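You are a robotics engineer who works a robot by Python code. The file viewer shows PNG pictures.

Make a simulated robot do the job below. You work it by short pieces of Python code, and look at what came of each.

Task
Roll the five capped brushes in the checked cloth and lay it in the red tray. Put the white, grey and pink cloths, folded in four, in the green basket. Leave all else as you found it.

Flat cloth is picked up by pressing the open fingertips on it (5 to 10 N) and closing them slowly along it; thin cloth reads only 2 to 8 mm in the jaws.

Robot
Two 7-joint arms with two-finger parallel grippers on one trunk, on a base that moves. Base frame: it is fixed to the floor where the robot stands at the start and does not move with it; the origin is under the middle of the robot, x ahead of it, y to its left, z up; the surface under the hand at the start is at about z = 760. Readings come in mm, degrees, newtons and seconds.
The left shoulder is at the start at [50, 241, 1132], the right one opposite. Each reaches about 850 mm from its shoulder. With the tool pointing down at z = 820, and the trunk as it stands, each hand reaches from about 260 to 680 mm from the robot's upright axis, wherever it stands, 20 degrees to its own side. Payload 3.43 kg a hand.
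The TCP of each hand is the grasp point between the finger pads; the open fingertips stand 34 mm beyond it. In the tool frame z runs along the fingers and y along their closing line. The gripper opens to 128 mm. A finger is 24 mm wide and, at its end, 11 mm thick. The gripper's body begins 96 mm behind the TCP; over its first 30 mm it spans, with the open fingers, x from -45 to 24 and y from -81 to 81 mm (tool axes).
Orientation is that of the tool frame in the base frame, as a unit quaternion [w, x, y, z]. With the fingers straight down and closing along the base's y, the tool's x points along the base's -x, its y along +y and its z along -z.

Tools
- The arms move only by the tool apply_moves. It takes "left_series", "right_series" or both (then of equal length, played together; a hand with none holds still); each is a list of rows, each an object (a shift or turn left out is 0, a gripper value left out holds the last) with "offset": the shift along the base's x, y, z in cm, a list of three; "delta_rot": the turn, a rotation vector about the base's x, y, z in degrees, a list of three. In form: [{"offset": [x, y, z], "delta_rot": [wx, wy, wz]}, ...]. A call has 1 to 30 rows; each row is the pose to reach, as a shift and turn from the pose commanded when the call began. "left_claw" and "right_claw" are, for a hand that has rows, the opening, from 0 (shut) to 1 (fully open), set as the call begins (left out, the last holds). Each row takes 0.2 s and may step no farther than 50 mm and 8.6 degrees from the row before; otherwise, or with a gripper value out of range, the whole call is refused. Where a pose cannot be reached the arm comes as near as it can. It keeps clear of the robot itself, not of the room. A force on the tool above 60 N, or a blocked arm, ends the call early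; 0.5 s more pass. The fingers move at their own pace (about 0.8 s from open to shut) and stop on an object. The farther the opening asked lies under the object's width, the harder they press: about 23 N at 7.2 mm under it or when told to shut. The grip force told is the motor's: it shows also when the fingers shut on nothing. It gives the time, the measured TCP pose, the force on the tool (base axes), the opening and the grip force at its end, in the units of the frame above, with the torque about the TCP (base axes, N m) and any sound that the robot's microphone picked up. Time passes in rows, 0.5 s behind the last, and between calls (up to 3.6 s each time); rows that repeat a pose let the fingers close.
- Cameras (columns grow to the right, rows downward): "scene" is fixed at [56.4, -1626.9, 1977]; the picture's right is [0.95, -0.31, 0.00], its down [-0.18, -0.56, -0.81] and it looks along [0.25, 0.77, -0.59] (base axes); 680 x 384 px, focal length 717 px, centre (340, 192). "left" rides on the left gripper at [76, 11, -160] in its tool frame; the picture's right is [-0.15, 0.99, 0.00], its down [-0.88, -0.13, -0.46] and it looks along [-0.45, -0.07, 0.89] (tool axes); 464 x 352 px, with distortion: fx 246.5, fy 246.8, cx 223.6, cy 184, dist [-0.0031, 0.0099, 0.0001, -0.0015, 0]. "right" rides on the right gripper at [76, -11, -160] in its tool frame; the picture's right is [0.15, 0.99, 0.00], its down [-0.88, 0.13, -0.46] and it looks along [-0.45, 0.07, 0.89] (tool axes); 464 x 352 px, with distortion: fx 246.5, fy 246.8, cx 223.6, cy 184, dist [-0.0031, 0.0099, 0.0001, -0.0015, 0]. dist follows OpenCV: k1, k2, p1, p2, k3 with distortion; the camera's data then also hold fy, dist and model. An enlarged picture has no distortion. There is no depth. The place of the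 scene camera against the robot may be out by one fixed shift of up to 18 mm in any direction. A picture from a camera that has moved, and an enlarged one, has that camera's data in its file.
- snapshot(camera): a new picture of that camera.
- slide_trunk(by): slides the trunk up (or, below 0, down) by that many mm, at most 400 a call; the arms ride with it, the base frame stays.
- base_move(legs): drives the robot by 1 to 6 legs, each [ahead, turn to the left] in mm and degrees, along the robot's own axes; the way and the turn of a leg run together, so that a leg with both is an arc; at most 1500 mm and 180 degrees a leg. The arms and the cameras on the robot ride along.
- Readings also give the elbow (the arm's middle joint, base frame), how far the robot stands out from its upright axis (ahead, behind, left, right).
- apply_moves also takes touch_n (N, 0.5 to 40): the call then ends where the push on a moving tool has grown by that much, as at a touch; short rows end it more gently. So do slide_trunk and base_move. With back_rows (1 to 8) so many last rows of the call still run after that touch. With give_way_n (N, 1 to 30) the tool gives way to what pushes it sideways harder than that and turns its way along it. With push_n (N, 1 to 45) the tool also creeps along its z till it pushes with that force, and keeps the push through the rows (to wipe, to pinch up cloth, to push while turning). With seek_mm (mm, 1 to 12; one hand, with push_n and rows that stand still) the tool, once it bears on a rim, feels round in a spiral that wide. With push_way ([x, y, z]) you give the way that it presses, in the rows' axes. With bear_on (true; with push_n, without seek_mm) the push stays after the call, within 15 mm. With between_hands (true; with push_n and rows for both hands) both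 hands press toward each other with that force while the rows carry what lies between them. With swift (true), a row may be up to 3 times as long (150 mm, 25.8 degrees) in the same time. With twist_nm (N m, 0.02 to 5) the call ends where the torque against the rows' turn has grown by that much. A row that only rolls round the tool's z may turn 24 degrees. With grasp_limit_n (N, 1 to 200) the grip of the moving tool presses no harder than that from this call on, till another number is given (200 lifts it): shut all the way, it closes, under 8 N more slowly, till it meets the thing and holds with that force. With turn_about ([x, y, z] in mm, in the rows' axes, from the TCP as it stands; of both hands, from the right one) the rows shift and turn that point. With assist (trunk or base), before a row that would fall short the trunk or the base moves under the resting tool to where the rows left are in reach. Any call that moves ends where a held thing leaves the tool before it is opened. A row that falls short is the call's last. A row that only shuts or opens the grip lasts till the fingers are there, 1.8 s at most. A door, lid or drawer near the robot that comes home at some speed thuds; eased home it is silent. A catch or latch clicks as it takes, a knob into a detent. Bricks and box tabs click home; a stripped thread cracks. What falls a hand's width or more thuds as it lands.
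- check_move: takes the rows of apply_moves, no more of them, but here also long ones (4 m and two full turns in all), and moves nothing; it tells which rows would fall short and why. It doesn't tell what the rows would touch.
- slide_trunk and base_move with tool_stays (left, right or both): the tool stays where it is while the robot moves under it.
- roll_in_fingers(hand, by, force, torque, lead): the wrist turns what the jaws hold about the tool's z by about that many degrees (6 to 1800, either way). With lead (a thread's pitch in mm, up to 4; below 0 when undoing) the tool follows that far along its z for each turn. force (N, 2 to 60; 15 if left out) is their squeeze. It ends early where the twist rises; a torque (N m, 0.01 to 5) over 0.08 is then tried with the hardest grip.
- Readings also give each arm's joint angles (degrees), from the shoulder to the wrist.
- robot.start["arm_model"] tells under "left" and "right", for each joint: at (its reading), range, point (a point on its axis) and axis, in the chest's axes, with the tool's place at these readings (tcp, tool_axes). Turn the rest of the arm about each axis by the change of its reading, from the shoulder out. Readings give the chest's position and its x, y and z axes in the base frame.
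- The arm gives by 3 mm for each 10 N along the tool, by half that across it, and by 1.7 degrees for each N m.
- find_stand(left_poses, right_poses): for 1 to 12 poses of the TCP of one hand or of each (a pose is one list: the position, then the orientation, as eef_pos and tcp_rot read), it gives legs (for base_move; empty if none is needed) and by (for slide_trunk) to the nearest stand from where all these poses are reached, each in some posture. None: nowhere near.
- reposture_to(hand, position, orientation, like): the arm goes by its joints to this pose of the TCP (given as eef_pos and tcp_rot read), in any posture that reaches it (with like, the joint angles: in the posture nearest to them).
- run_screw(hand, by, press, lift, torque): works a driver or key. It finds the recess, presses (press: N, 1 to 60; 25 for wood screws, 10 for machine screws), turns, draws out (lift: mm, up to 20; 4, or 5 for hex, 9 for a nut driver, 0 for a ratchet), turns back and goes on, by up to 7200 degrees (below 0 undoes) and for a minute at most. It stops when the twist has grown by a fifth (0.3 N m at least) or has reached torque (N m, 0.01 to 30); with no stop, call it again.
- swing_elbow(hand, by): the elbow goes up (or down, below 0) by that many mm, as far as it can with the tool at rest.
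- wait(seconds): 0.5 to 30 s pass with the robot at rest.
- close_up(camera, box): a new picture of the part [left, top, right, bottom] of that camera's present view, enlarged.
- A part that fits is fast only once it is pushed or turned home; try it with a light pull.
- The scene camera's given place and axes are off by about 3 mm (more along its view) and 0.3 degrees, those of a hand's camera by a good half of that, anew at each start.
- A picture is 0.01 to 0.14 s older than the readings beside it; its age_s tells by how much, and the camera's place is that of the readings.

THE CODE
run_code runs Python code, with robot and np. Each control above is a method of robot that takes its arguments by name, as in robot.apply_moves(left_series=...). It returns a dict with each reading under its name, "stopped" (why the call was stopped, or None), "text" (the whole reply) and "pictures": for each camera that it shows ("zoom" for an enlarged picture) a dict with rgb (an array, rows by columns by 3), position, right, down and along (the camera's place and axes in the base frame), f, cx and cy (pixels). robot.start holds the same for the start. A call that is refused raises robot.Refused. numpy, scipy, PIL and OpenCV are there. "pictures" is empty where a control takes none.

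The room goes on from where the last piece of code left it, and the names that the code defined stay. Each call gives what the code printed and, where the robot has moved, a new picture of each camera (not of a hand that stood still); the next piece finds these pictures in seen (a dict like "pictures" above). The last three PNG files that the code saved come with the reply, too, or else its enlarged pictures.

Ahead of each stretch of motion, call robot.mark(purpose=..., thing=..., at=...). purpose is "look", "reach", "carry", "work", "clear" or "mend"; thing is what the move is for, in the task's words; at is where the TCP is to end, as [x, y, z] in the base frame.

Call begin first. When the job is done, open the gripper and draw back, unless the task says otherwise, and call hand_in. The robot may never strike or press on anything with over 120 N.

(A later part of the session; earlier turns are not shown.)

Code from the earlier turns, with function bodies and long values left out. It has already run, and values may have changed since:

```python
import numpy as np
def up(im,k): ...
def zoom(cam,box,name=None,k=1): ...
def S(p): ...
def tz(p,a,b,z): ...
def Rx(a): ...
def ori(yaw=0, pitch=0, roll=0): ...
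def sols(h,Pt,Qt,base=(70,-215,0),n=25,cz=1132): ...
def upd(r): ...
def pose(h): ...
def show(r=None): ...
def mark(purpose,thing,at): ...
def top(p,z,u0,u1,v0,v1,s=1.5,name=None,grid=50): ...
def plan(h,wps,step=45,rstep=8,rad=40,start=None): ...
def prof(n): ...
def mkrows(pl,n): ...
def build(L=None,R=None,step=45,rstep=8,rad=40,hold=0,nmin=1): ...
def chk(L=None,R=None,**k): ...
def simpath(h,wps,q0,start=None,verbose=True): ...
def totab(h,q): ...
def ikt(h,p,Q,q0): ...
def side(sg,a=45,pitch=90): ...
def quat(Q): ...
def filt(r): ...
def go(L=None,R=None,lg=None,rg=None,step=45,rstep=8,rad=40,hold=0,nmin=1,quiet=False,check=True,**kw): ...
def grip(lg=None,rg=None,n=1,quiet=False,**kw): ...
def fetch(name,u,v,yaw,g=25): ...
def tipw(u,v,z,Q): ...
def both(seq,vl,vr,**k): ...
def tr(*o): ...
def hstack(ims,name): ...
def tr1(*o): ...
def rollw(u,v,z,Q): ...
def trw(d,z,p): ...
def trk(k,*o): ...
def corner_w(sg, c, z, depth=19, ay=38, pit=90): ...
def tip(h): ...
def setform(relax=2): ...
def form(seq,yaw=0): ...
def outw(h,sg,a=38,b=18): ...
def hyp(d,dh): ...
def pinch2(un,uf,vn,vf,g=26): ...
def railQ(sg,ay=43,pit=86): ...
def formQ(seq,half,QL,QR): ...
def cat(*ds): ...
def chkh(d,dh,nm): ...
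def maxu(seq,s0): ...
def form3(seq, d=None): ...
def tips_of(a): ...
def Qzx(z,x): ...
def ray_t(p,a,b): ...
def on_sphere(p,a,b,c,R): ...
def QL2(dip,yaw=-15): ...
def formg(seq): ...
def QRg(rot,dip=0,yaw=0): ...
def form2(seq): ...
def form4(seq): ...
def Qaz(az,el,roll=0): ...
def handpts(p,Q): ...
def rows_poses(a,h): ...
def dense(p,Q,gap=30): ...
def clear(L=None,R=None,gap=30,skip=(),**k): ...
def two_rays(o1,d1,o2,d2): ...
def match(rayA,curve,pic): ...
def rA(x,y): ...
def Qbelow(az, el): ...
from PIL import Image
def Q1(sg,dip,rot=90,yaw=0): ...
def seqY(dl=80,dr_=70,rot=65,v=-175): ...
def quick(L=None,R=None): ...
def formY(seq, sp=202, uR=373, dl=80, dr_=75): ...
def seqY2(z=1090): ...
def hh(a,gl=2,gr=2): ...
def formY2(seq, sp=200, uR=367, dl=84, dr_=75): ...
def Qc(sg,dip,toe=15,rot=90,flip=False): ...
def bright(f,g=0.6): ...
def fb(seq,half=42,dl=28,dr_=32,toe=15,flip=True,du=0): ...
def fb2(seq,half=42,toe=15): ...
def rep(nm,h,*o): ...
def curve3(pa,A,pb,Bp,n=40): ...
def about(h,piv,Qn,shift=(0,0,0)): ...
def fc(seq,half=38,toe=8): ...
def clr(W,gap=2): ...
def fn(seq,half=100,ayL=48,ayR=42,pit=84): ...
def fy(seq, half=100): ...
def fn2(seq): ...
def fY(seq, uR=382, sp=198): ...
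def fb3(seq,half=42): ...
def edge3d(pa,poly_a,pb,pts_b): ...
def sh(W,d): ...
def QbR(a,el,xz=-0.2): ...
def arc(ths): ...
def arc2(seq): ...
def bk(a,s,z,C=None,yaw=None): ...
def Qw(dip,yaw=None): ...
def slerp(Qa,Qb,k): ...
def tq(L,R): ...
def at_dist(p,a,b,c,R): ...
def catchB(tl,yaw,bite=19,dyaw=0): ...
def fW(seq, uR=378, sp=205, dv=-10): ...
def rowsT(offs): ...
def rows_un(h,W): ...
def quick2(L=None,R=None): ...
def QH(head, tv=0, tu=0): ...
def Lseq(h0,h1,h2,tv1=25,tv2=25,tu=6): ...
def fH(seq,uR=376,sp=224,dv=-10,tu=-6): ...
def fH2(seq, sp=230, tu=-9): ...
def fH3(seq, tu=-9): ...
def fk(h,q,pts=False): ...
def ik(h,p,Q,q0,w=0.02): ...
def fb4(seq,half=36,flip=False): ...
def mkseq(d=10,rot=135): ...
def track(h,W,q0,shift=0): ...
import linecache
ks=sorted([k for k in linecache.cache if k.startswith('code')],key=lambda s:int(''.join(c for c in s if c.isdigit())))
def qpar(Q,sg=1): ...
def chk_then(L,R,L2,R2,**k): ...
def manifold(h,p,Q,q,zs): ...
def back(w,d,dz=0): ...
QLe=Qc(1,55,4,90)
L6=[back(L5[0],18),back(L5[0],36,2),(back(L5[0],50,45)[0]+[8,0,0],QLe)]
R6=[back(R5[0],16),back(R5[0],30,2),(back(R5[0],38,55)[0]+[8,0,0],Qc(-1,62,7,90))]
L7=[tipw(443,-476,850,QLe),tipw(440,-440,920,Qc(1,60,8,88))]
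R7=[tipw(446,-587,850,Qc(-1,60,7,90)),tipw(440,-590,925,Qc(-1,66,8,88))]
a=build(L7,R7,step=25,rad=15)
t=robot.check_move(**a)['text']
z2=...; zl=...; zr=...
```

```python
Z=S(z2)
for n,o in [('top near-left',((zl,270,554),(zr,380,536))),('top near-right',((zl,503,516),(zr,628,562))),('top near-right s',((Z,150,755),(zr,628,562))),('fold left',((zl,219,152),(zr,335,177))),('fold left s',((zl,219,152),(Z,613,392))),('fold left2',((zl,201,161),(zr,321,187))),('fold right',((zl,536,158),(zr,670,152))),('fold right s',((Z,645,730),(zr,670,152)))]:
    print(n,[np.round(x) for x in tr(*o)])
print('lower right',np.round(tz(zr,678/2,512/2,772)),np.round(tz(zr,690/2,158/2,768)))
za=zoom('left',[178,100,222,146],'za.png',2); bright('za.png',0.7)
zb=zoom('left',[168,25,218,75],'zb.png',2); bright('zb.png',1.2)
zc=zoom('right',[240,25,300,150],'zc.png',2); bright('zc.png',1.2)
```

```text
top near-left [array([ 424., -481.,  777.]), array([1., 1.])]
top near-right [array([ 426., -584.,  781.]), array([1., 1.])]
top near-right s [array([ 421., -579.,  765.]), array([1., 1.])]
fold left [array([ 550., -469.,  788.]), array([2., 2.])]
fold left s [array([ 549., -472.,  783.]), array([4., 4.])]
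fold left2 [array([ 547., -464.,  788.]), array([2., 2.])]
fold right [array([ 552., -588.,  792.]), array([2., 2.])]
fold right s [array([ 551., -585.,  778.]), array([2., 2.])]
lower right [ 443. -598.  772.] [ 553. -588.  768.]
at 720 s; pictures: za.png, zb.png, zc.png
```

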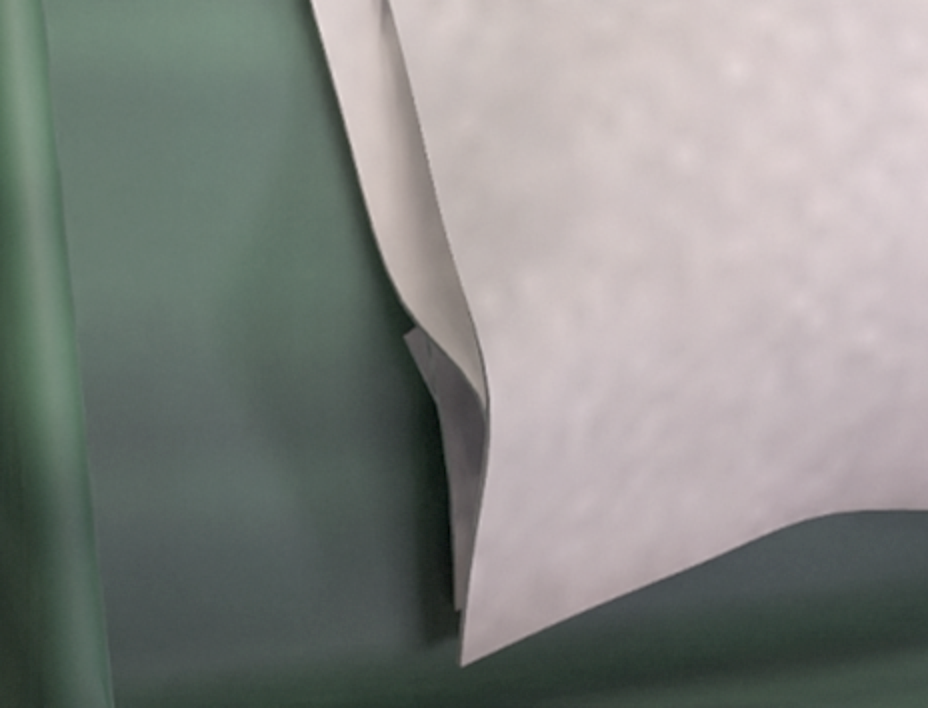

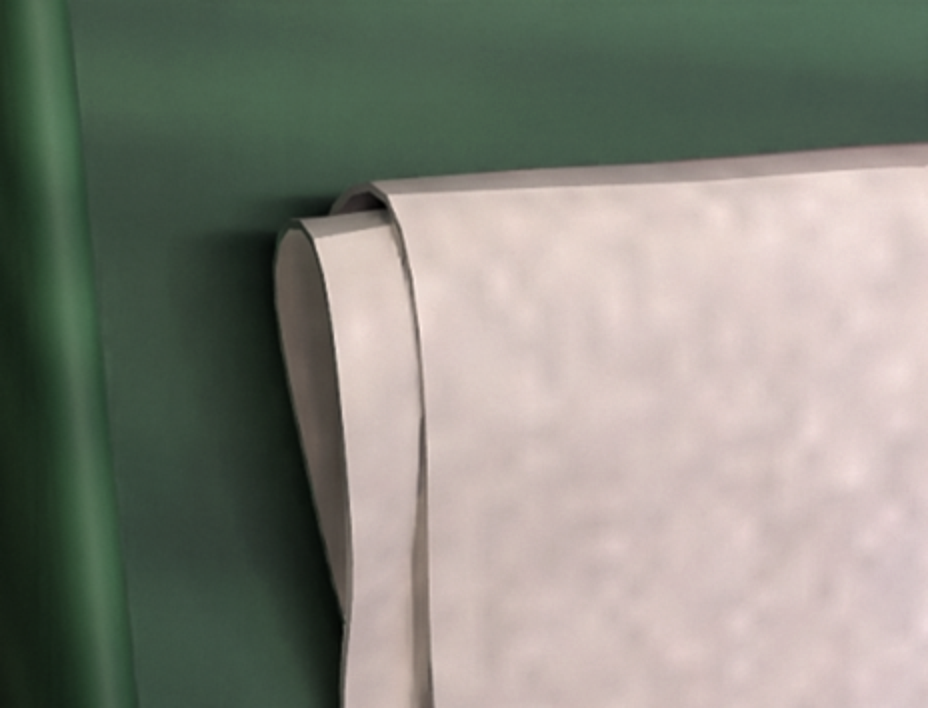

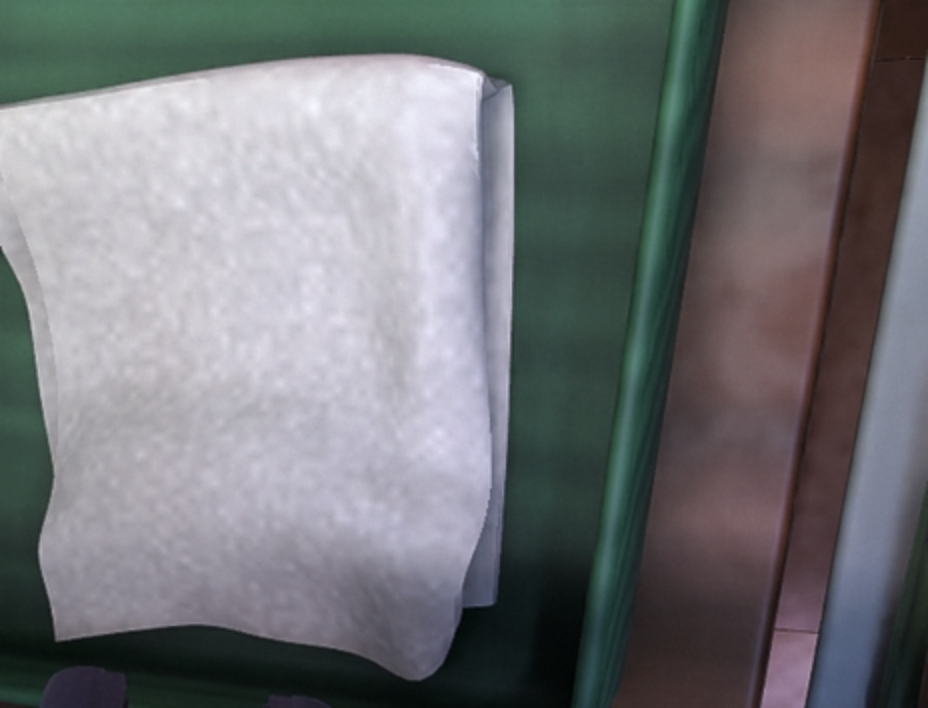

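```python
for px,zz in [((405,335),765),((440,400),765),((457,610),767),((487,405),775),((400,295),770)]: print(px,np.round(tz(za,px[0]/2,px[1]/2,zz)))
za2=zoom('left',[188,112,212,140],'za.png',2); bright('za.png',0.5)
im=np.array(Image.fromarray(za['rgb']).resize((928,708),Image.BICUBIC)).astype(float)[250:680,330:560]
im=np.clip((im-20)*2.2,0,255).astype(np.uint8); Image.fromarray(im).resize((460,860),Image.BICUBIC).save('zb.png')
k=[k for k in ks if 'onv(zl,432' in ''.join(linecache.cache[k][2])]; print(k)
```

```text
(405, 335) [ 453. -482.  765.]
(440, 400) [ 447. -485.  765.]
(457, 610) [ 428. -484.  767.]
(487, 405) [ 448. -485.  775.]
(400, 295) [ 458. -480.  770.]
['code406']
at 720 s; pictures: za.png, zb.png
```

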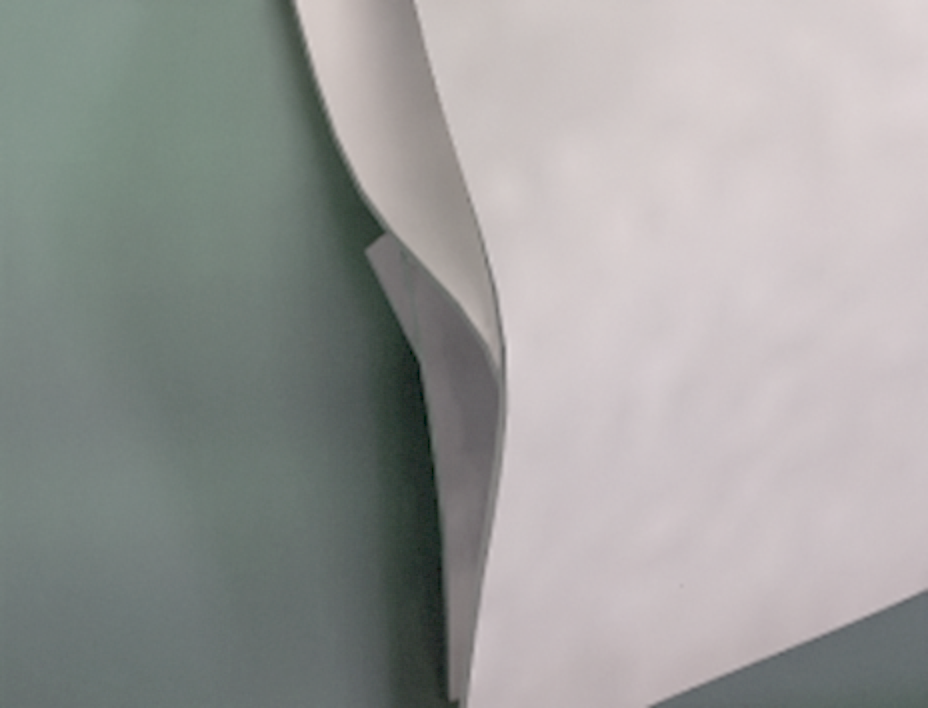

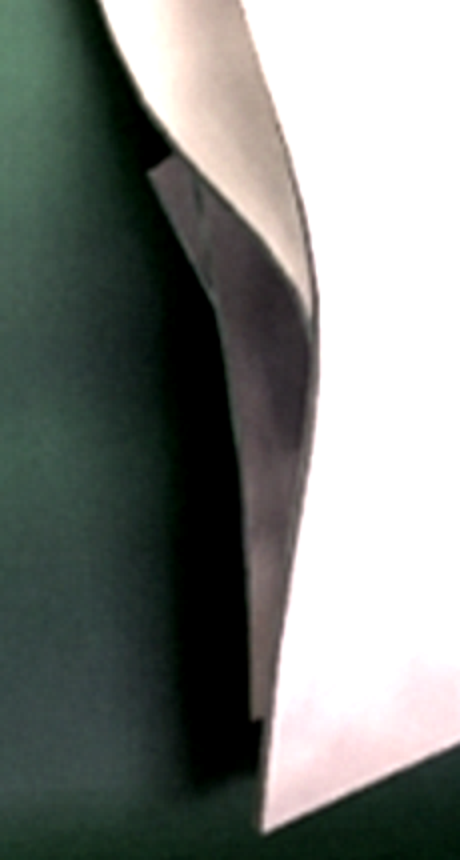

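```python
L8=[tipw(400,-300,1000,Qc(1,66,10,84))]; R8=[tipw(370,-600,1000,Qc(-1,70,10,84))]
a=build(L8,R8,step=40); t=robot.check_move(**a)['text']; print(t,np.round(hh(a,128,128))); clear(L8,R8,128,skip=('pink',),step=40)
if 'every row' in t and min(hh(a,128,128)[1:])>15:
    mark('clear','white cloth',R8[-1][0])
    r=go(L8,R8,lg=128,rg=128,step=35)
    pl=robot.snapshot(camera='left')['pictures']['left']; pr=robot.snapshot(camera='right')['pictures']['right']
    Image.fromarray(up(pl['rgb'],2)).save('l.png'); Image.fromarray(up(pr['rgb'],2)).save('r.png')
    z2=zoom('scene',[250,140,520,384],'s.png',2)
```

```text
every row is in reach [ 32  62  93 123 148 162]
left {}
right {}
t 721.7 stopped: None
left [ 394.2 -287.1 1030.6] z [0.17, -0.4, -0.9] x [0.98, 0.17, 0.11] gap 128.1 grip 0.0 F [-0.2 -0.8 -0.3] q [102, 26, -72, 133, -88, 86, 133]
right [ 364.5 -611.2 1031. ] z [0.15, 0.33, -0.93] x [0.98, -0.17, 0.1] gap 128.1 grip 0.1 F [-0.3 -0.6 -0.1] q [72, 80, -45, 113, 114, -101, -147]
at 722 s; pictures: scene, right, left, l.png, r.png, s.png
```

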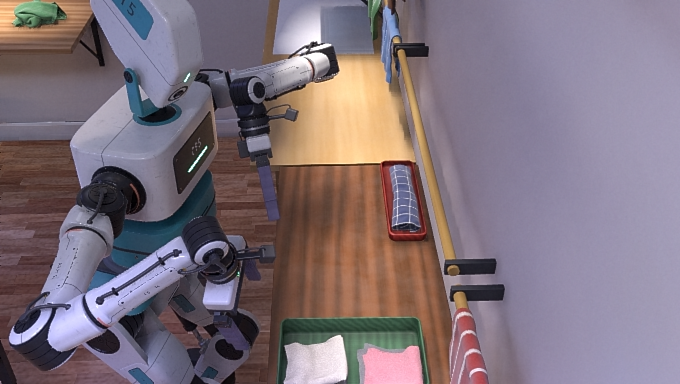

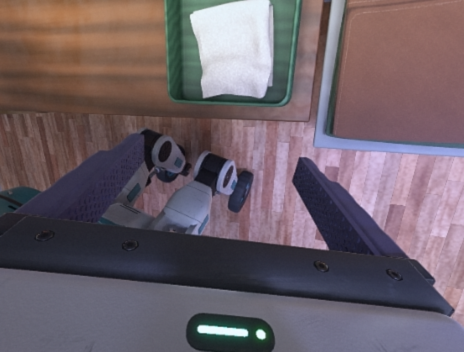

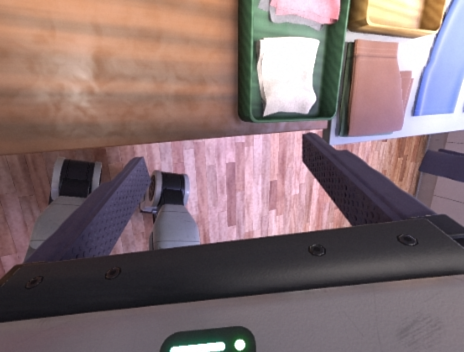

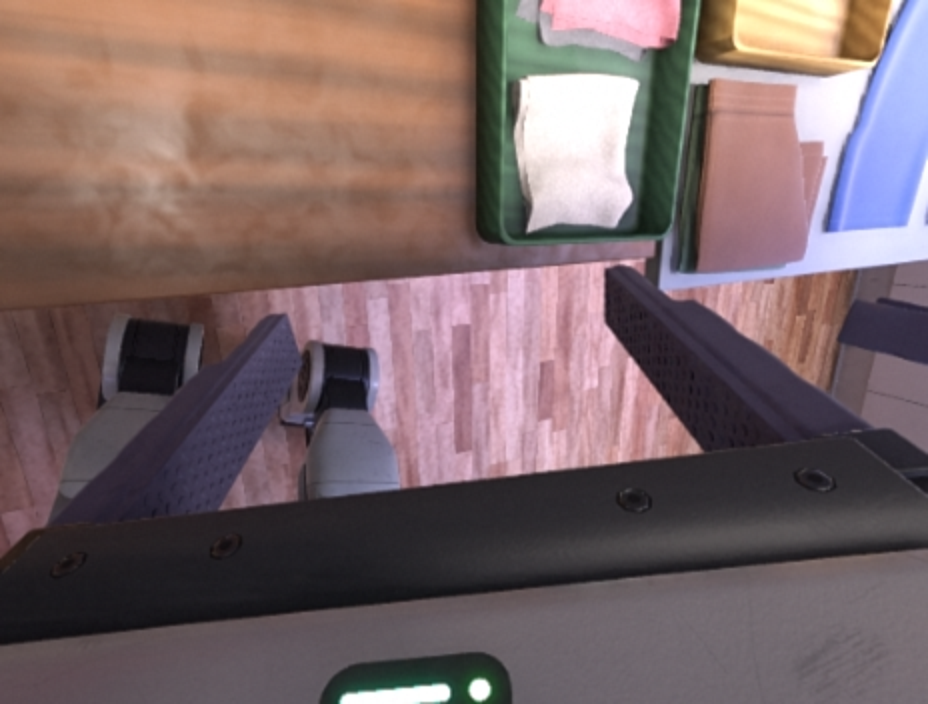

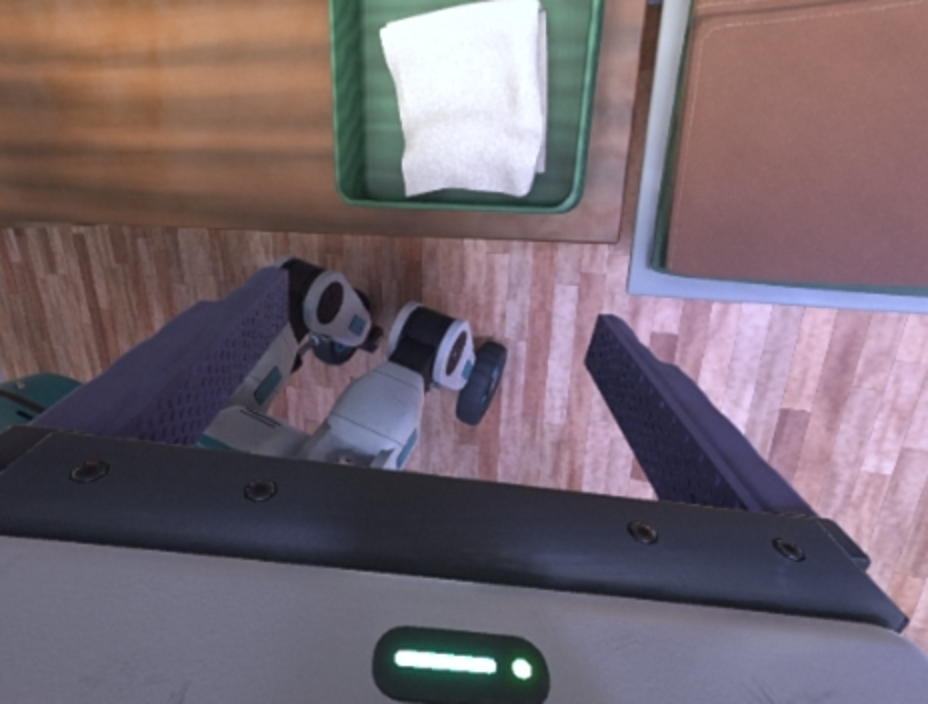

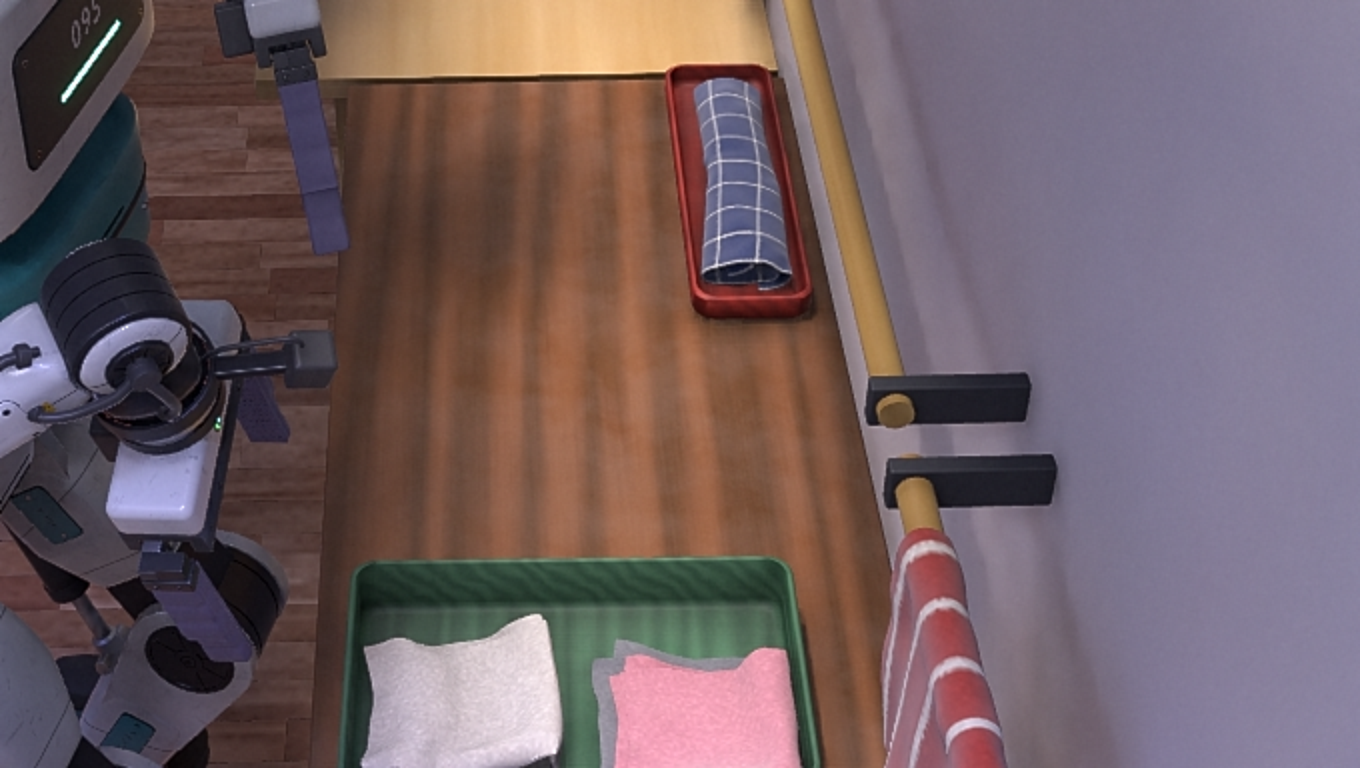

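```python
s0=robot.start['pictures']['scene']['rgb']; s1_=robot.snapshot(camera='scene')['pictures']['scene']['rgb']
Image.fromarray(up(np.hstack([s0[:,230:520],s1_[:,230:520]]),2)).save('cmp.png')
zoom('scene',[350,150,460,250],'roll.png',2)
zoom('left',[245,0,355,60],'stack.png',2); bright('stack.png',1.3)
```

```text
at 722 s; pictures: cmp.png, roll.png, stack.png
```

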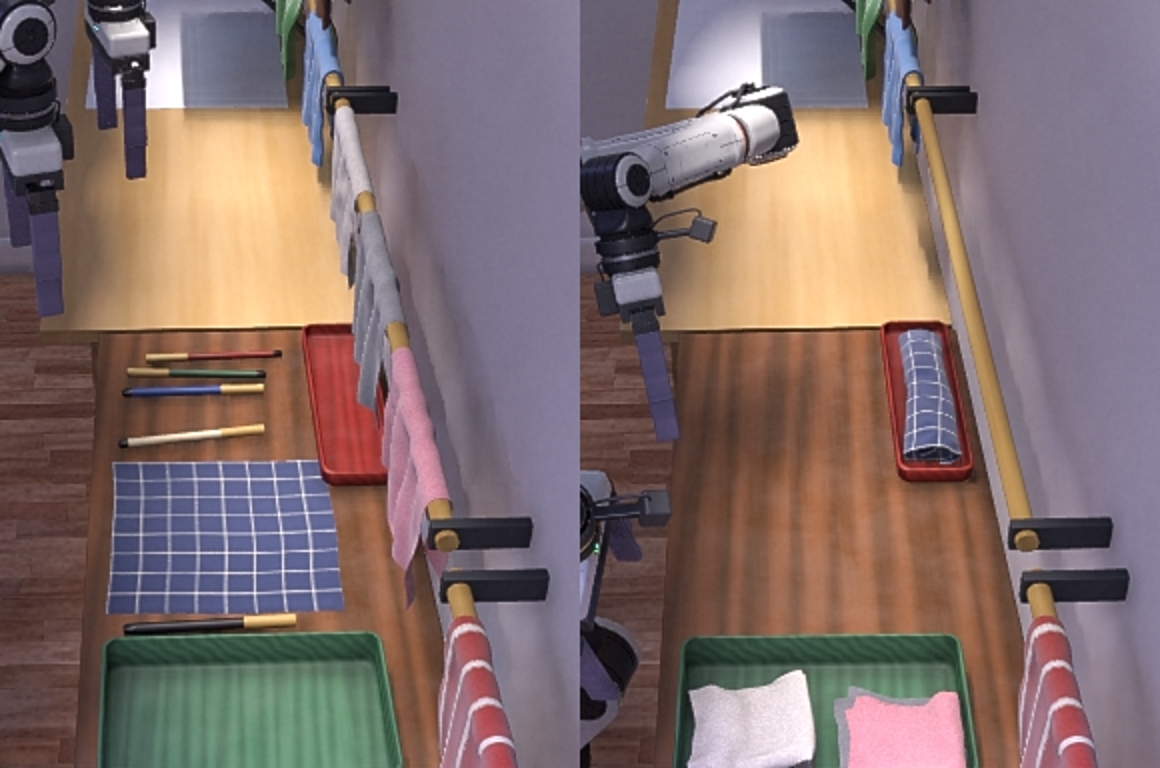

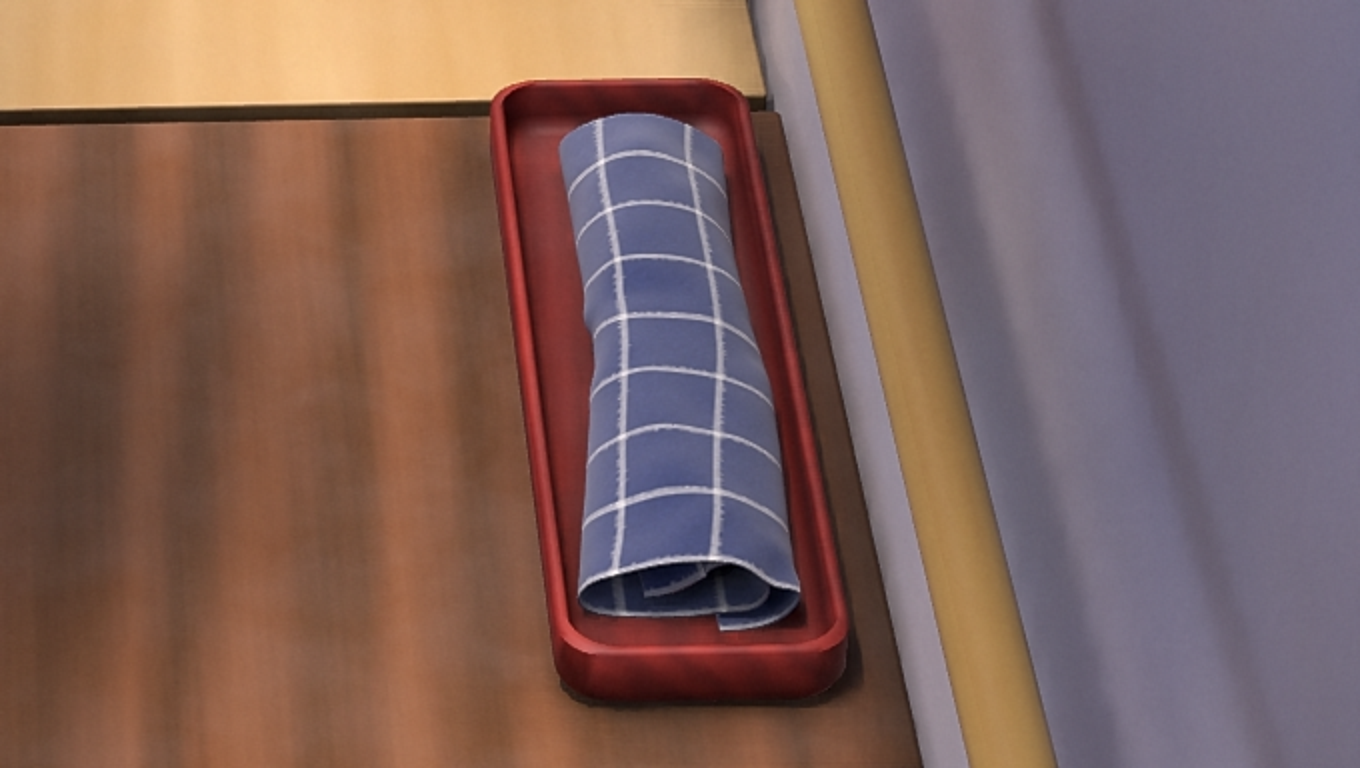

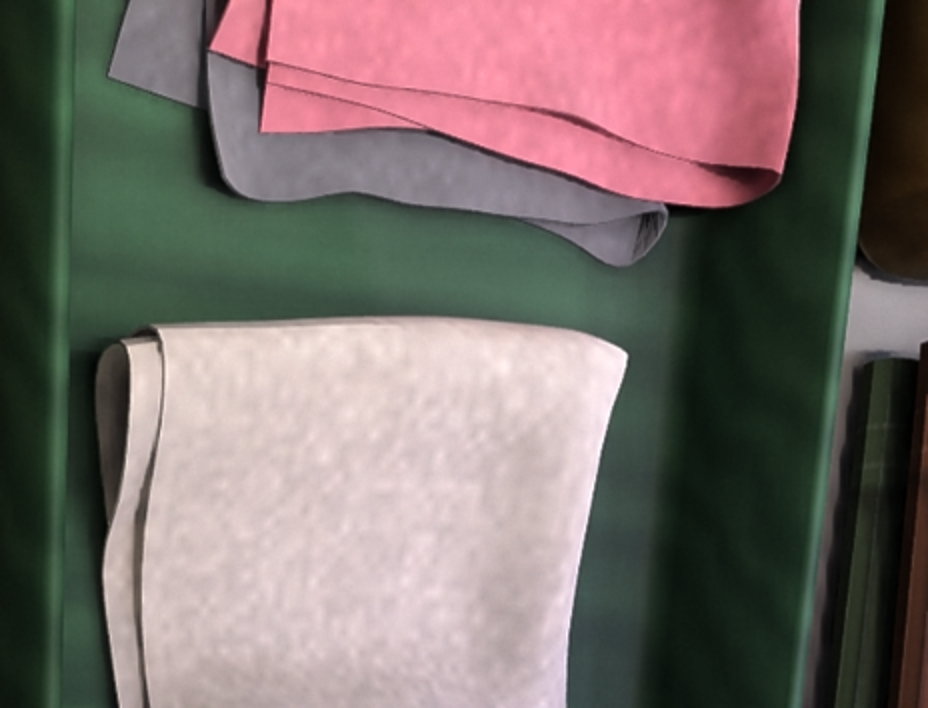

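Request:
hand_in()

```text
Handed in.
```

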